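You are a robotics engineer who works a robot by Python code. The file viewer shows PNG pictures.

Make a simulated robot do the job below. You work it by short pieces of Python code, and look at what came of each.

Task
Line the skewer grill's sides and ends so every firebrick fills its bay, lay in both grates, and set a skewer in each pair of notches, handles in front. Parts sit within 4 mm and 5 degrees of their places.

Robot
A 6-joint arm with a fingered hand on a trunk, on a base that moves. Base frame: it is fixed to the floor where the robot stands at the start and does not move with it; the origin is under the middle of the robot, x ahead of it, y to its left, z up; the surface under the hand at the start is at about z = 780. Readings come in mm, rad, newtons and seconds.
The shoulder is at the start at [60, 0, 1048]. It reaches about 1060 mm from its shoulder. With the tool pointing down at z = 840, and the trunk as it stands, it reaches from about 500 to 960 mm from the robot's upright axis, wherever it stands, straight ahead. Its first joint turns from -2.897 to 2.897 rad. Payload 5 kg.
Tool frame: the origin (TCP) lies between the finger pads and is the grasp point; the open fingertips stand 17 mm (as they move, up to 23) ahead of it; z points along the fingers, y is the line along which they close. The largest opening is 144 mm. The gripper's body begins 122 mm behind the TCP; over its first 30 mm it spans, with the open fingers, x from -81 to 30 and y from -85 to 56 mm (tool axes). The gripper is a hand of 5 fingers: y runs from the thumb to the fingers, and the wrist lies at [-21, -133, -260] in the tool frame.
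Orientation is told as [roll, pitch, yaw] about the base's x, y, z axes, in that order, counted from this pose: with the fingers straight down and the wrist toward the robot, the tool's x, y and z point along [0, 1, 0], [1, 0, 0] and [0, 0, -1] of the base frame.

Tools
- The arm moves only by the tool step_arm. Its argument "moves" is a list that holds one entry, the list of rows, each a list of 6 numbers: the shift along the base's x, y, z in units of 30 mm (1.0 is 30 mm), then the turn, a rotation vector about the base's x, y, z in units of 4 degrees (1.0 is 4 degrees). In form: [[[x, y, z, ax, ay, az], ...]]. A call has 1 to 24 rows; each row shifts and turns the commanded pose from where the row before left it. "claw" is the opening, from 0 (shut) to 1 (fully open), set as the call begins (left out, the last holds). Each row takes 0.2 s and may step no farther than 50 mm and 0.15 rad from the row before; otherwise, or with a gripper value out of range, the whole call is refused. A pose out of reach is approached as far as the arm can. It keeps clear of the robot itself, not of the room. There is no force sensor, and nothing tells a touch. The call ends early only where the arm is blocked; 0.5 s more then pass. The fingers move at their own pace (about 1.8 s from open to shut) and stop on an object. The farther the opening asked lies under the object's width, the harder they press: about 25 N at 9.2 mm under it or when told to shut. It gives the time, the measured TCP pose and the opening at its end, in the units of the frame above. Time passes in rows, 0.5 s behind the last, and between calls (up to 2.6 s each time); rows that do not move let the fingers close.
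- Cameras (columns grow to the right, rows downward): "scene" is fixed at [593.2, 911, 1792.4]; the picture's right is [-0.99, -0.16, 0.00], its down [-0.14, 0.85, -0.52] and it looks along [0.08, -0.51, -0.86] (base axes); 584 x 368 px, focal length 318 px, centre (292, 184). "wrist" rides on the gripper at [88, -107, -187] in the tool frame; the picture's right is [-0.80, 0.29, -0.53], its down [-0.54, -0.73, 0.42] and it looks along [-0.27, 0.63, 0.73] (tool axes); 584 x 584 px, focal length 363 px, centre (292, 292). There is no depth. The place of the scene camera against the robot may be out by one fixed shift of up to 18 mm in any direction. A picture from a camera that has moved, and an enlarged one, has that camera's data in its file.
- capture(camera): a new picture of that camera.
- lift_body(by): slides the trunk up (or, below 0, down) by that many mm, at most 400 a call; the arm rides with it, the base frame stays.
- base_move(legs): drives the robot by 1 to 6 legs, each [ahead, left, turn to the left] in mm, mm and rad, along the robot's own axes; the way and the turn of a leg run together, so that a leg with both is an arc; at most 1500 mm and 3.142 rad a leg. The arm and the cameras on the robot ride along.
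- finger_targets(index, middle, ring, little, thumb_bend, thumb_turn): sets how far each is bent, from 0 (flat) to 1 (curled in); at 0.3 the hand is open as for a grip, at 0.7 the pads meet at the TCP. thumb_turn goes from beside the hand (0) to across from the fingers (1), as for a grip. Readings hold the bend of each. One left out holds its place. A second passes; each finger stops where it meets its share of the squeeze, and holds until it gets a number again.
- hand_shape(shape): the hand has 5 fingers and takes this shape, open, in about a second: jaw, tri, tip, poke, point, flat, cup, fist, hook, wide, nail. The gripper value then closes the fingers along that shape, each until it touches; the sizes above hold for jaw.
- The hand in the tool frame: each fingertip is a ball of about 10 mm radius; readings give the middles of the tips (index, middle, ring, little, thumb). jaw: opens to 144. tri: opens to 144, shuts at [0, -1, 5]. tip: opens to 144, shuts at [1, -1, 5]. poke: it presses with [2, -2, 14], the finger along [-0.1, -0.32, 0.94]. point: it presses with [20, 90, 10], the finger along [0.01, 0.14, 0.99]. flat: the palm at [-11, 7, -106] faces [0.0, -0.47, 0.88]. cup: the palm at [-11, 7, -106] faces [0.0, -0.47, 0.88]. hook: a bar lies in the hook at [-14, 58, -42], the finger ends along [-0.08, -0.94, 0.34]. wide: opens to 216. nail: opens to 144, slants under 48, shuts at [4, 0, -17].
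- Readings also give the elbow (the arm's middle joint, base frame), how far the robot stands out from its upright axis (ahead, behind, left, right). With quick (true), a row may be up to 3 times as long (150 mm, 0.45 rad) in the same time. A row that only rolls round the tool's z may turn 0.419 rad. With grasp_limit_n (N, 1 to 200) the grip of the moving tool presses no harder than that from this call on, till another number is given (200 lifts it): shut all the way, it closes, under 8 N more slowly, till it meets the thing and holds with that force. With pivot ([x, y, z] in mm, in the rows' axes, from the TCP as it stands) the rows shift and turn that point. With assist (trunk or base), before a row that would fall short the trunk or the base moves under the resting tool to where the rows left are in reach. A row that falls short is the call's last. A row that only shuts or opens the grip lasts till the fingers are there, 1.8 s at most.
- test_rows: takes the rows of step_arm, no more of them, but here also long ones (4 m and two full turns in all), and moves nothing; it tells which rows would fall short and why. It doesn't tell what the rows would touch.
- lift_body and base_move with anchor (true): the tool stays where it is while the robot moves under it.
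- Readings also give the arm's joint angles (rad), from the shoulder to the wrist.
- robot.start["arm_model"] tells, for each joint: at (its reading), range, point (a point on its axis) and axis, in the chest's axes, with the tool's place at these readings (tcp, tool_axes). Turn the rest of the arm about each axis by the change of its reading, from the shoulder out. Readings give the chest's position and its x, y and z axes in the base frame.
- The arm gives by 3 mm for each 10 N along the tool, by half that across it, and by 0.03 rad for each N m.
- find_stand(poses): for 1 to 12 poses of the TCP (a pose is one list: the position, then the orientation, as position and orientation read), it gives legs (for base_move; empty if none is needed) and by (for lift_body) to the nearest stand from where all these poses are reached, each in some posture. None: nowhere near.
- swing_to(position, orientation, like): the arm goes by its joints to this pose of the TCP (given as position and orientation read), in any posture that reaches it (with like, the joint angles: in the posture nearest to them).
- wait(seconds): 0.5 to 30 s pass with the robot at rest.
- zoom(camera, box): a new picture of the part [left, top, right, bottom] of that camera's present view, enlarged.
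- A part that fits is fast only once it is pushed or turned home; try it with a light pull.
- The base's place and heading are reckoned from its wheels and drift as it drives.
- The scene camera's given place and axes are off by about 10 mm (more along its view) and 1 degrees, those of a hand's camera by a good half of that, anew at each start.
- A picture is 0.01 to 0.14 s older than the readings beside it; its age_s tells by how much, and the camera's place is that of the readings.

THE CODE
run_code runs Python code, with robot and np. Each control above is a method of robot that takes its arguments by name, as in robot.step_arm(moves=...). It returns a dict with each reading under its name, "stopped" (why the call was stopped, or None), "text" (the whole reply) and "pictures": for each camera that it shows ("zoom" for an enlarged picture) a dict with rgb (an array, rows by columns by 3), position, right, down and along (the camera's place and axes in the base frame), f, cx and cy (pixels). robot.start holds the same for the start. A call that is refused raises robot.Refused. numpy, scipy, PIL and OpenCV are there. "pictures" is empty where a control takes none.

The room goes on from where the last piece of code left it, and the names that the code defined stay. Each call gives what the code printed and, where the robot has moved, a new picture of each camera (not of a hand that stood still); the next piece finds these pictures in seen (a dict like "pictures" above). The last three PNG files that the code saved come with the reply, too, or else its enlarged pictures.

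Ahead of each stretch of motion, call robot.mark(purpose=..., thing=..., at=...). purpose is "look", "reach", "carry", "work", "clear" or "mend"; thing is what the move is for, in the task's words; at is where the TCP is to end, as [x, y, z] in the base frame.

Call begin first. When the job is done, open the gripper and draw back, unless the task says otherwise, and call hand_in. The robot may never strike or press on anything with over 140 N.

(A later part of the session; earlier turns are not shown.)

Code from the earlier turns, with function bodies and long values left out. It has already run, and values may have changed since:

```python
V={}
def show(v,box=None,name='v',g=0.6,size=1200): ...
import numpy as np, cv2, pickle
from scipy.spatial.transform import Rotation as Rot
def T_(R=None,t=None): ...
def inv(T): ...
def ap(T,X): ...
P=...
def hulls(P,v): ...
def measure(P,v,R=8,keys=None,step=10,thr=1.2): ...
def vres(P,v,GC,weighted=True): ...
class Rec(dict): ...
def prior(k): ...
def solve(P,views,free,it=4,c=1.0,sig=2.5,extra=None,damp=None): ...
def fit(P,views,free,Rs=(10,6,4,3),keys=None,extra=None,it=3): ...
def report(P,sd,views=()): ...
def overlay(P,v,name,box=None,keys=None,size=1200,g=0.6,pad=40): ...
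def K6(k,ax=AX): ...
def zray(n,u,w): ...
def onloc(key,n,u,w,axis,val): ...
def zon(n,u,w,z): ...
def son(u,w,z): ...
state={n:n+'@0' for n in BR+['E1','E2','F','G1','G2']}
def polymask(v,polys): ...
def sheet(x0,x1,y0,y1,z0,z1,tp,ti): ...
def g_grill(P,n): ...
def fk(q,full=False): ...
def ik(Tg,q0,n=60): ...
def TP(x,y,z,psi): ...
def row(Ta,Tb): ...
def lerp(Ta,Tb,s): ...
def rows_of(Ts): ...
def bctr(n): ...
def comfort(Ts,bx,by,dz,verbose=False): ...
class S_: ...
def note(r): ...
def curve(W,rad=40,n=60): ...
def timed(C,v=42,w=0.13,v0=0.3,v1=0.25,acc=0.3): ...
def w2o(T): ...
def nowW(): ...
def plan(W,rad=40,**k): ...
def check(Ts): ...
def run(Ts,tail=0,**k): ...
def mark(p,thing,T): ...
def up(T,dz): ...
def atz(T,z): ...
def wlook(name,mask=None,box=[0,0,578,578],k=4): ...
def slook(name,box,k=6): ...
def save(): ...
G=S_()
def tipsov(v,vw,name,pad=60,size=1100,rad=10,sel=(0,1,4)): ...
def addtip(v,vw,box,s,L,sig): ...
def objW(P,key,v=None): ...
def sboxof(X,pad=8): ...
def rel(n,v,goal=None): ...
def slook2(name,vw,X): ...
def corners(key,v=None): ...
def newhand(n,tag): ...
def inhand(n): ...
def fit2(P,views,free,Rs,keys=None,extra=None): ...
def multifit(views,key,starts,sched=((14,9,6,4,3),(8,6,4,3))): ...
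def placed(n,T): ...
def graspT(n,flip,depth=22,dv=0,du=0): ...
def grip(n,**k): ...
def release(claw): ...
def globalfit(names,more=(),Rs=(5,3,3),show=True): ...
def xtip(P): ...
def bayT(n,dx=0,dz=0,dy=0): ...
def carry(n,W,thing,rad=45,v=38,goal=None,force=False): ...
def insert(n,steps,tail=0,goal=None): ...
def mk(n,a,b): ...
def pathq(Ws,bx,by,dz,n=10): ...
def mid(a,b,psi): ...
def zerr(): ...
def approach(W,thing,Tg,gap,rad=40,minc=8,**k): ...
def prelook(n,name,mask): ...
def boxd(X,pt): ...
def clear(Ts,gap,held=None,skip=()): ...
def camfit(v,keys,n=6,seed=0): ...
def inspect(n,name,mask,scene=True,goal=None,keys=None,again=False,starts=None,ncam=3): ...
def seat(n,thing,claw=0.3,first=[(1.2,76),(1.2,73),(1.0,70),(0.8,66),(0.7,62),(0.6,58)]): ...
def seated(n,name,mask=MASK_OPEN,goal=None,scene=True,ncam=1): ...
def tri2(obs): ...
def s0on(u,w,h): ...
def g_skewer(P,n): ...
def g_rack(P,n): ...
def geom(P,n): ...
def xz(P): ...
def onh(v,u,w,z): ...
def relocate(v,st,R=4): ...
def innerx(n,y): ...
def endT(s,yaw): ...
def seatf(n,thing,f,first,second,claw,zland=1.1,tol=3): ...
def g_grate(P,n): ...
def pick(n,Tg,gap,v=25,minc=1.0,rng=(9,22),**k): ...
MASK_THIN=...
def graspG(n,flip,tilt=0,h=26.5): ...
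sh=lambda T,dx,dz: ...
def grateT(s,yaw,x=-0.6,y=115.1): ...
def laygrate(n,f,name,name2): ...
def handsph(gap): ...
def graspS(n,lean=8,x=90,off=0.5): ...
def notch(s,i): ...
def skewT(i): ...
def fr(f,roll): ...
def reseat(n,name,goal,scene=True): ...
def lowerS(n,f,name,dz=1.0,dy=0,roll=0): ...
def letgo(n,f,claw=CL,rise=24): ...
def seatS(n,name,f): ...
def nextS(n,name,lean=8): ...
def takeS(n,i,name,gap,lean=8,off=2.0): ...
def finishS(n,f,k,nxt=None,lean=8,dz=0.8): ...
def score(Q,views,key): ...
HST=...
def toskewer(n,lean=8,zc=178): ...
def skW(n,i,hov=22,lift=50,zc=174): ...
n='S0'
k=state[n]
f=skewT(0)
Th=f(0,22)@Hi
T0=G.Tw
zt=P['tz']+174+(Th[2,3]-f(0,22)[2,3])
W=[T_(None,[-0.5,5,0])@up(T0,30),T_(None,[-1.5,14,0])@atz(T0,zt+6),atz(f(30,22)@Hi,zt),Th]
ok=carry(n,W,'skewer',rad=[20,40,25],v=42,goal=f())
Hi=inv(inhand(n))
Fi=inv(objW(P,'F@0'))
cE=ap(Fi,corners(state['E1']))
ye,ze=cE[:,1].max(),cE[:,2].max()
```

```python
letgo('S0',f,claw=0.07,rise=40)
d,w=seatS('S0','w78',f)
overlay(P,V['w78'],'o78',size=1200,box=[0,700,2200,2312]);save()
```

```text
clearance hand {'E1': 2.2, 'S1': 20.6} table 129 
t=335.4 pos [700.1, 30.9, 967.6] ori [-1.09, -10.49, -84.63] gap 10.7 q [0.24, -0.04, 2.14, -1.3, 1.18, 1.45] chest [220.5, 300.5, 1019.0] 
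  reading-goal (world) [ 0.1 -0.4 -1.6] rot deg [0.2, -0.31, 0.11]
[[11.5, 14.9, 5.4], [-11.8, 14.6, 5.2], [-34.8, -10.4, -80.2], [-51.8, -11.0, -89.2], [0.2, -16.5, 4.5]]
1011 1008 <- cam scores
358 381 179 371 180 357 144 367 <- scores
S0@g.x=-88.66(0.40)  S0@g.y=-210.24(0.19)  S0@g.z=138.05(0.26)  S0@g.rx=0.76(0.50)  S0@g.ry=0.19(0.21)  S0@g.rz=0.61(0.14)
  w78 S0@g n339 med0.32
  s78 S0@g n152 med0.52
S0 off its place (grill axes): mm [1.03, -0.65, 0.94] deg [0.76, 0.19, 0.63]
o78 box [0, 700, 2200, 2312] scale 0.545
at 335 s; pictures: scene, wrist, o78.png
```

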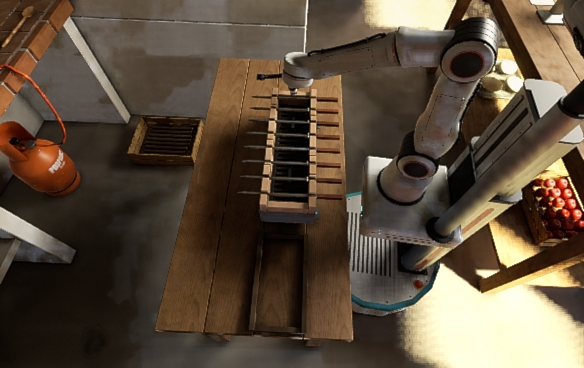

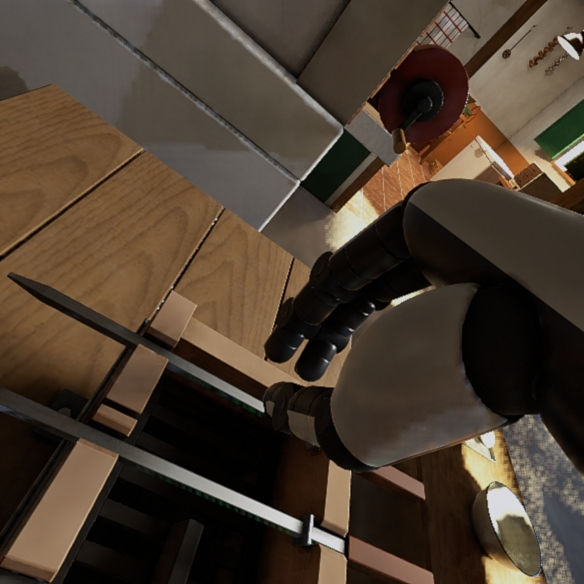

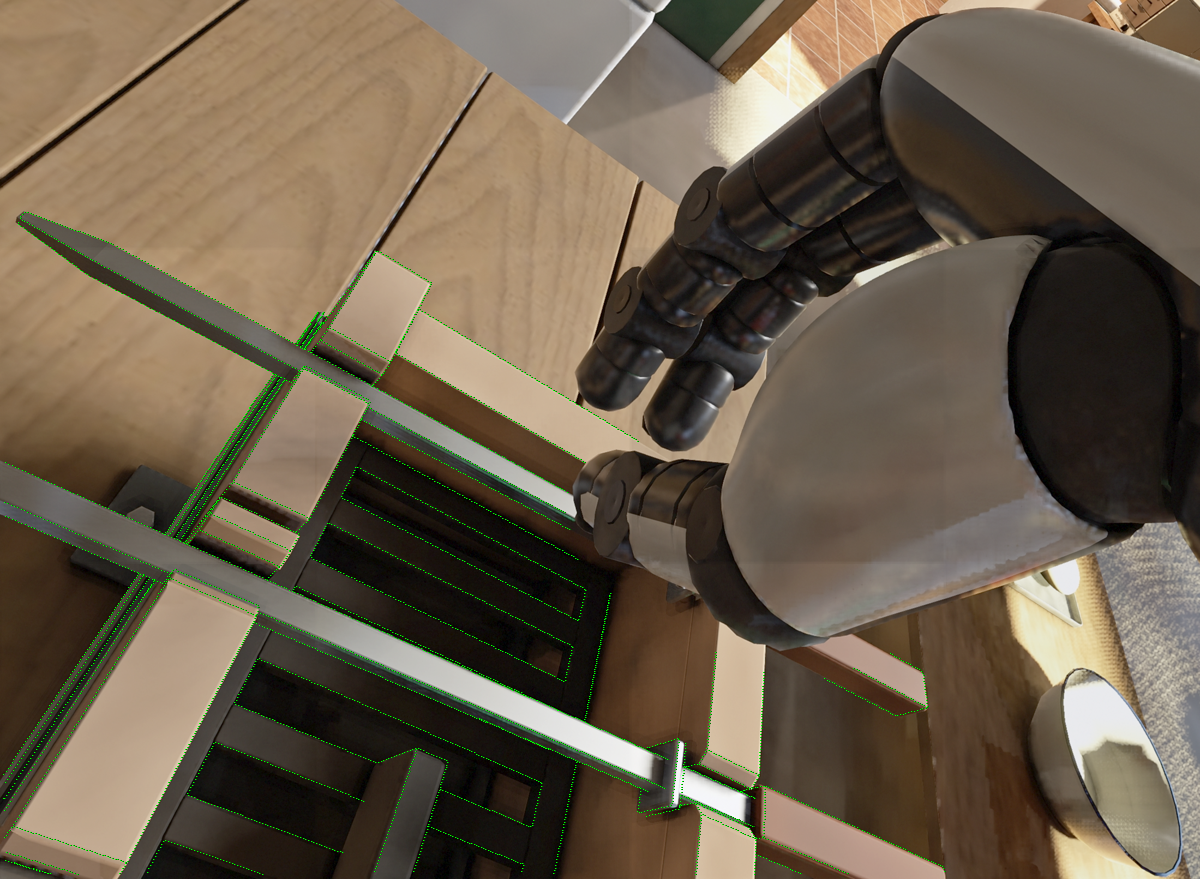

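```python
T0=G.Tw
Te=TP(650,0,1110,-80)
Ts=plan([up(T0,70),Te],rad=40);clear(Ts[2:],100)
assert check(Ts)
mark('clear','skewer grill',Te)
r=run(Ts,tail=2,claw=1.0)
v=slook('s79',[228,70,350,235]);show(v,name='final',size=1400)
overlay(P,v,'o79',size=1400)
```

```text
clearance hand {} table 193 
rows 7 ikerr 0.0 qmin [0.23, -0.23, 1.9, -1.31, 1.19, 0.71] qmax [0.48, -0.04, 2.14, -0.93, 1.31, 1.45] max dq 0.18
every row is in reach
t=337.4 pos [650.1, 1.2, 1109.9] ori [0.17, -0.17, -79.81] gap 136.3 q [0.48, -0.23, 1.91, -0.92, 1.3, 0.71] chest [220.2, 300.4, 1019.1] 
  reading-goal (world) [ 0.3  0.  -0.2] rot deg [-0.14, -0.19, 0.31]
final scale 1.4141414141414141
o79 box [0, 0, 732, 990] scale 1.414
at 341 s; pictures: scene, wrist, final.png, o79.png
```

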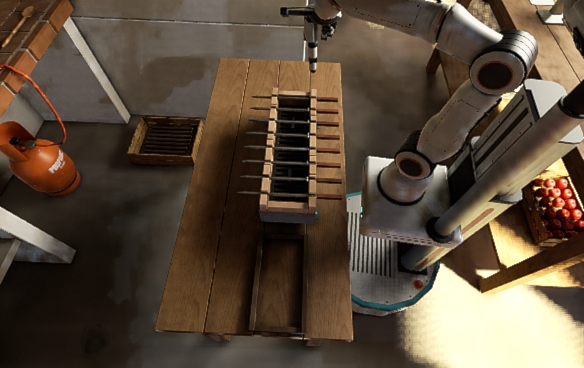

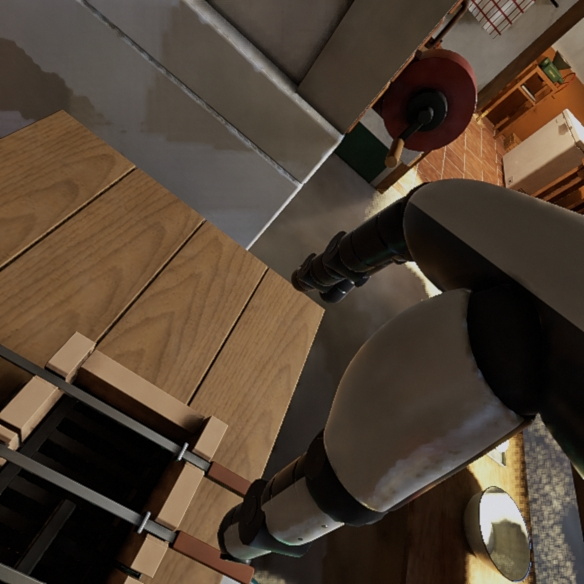

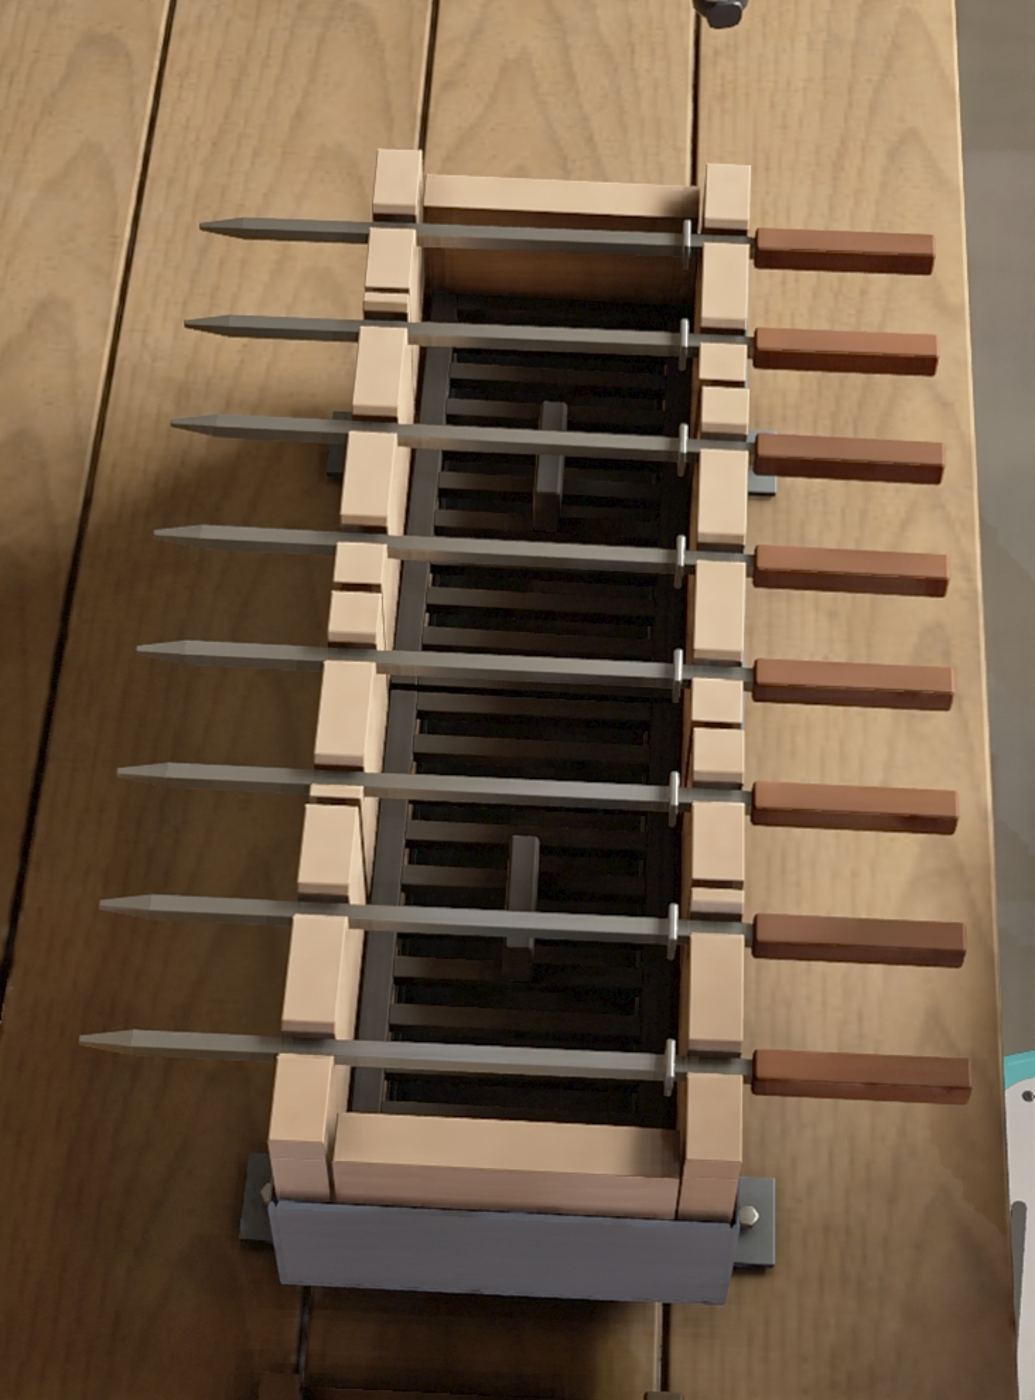

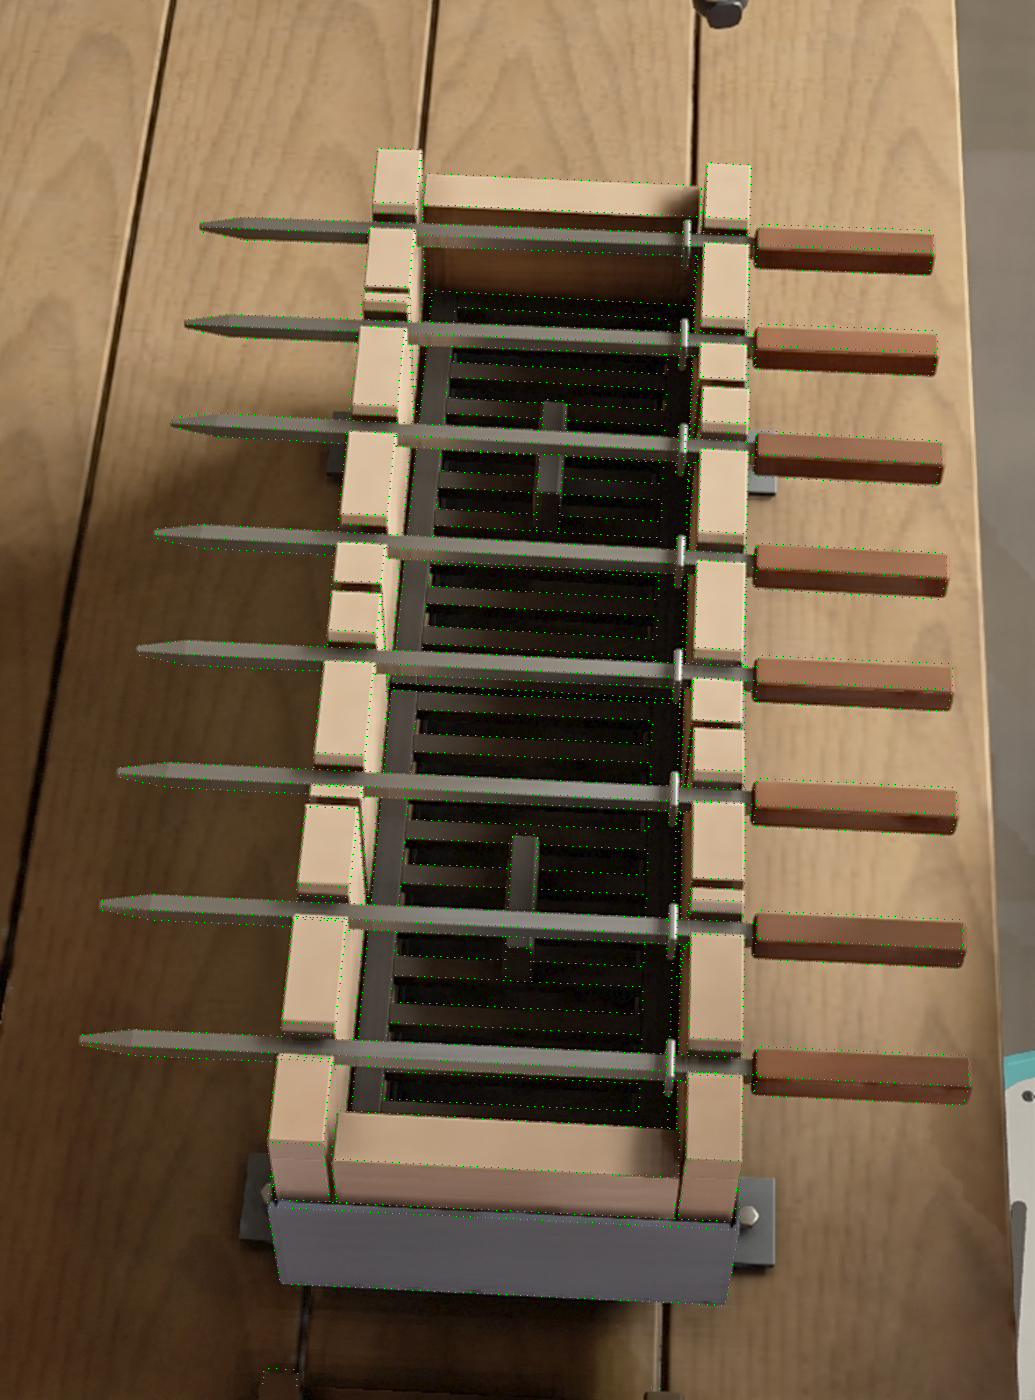

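```python
vs=[V[a] for a in ('w53','w57','w61','w65','w69','w73','w78','w70','w74','w66','s79')]
names=['B%d'%i for i in range(1,9)]+['E1','E2','G1','G2']+['S%d'%i for i in range(8)]
goalS={i:skewT(i)() for i in range(8)}
old={nm:objW(P,state[nm]) for nm in names}
free=sum([K6(state[nm]) for nm in names],[])+sum([K6('v'+v['name']) for v in vs if v['cam']=='wrist'],[])
Pb=dict(P)
sd=fit2(P,vs,free,(4,3))
for nm in names:
    goal=goalS[int(nm[1])] if nm[0]=='S' else (bayT(nm) if nm[0] in 'BE' else old[nm])
    rel(nm,vs[-1],goal)
    if nm[0]=='G': print('   in grill frame',(inv(objW(P,'F@0'))@objW(P,state[nm]))[:3,3].round(1))
print('brick thickness',round(P['T'],1))
```

```text
B1 off its place (grill axes): mm [0.09, 0.06, 0.66] deg [-0.16, 0.04, 0.67]
B2 off its place (grill axes): mm [-0.69, 0.16, 0.82] deg [0.02, -0.01, -0.06]
B3 off its place (grill axes): mm [-0.03, 0.53, 1.01] deg [-0.0, -0.0, -0.63]
B4 off its place (grill axes): mm [-0.55, -0.5, 1.02] deg [0.01, -0.01, 0.35]
B5 off its place (grill axes): mm [0.48, 0.63, 1.04] deg [0.01, 0.02, -0.22]
B6 off its place (grill axes): mm [0.36, 0.4, 1.03] deg [0.07, -0.08, -0.44]
B7 off its place (grill axes): mm [-0.82, -0.79, 0.56] deg [-0.07, 0.32, 0.2]
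B8 off its place (grill axes): mm [-0.93, -0.69, 0.98] deg [0.01, -0.01, 0.05]
Traceback (most recent call last):
  File "code122", line 9, in <module>
    goal=goalS[int(nm[1])] if nm[0]=='S' else (bayT(nm) if nm[0] in 'BE' else old[nm])
                                               ~~~~^^^^
  File "code33", line 4, in bayT
    s,i=BAYI[n];c='df' if s>0 else 'dn'
        ~~~~^^^
KeyError: 'E1'
at 341 s; pictures: none, as the robot has not moved
```

```python
Fi=inv(objW(P,'F@0'))
for nm in names[8:]:
    if nm[0]=='S': rel(nm,vs[-1],goalS[int(nm[1])])
    else:
        A=Fi@objW(P,state[nm]);print(nm,A[:3,3].round(1),np.round(Rot.from_matrix(A[:3,:3]).as_euler('xyz',degrees=True),2).tolist(),'moved',np.round((A-Fi@old[nm])[:3,3],1).tolist())
print('end slot centre',round(P['gL']/2-P['ew']/2,1),'floor',round(P['gzf'],1),'rail top',round(P['gzf']+P['rh'],1),'brick thickness',round(P['T'],1))
```

```text
E1 [   0.4 -242.5   33.7] [-0.06, 0.55, 90.18] moved [0.2, -0.6, -0.8]
E2 [ -0.8 242.1  33.9] [0.18, -0.17, 89.71] moved [-0.4, 0.3, -0.2]
G1 [  0.2 115.5  73.8] [0.13, -0.08, -0.13] moved [0.1, 0.2, -0.1]
G2 [  -1.  -116.    73.7] [0.03, 0.03, -0.81] moved [0.4, 0.0, -0.2]
S0 off its place (grill axes): mm [0.82, -0.82, 0.41] deg [0.82, 0.04, 0.67]
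S1 off its place (grill axes): mm [0.34, -0.75, 0.47] deg [0.82, 0.13, 0.58]
S2 off its place (grill axes): mm [1.1, -0.62, -0.42] deg [0.43, -0.1, -0.14]
S3 off its place (grill axes): mm [0.43, 0.29, -0.32] deg [0.4, -0.02, -0.15]
S4 off its place (grill axes): mm [-1.05, -1.27, -0.13] deg [0.19, 0.04, 0.05]
S5 off its place (grill axes): mm [0.41, -0.53, -0.11] deg [0.28, 0.05, -0.23]
S6 off its place (grill axes): mm [0.16, 0.44, 0.11] deg [0.45, 0.07, -0.5]
S7 off its place (grill axes): mm [-0.73, -0.84, 0.18] deg [0.49, 0.09, -0.42]
end slot centre 241.8 floor 32.8 rail top 45.2 brick thickness 19.9
at 341 s; pictures: none, as the robot has not moved
```

Request:
hand_in()

```text
Handed in.
```

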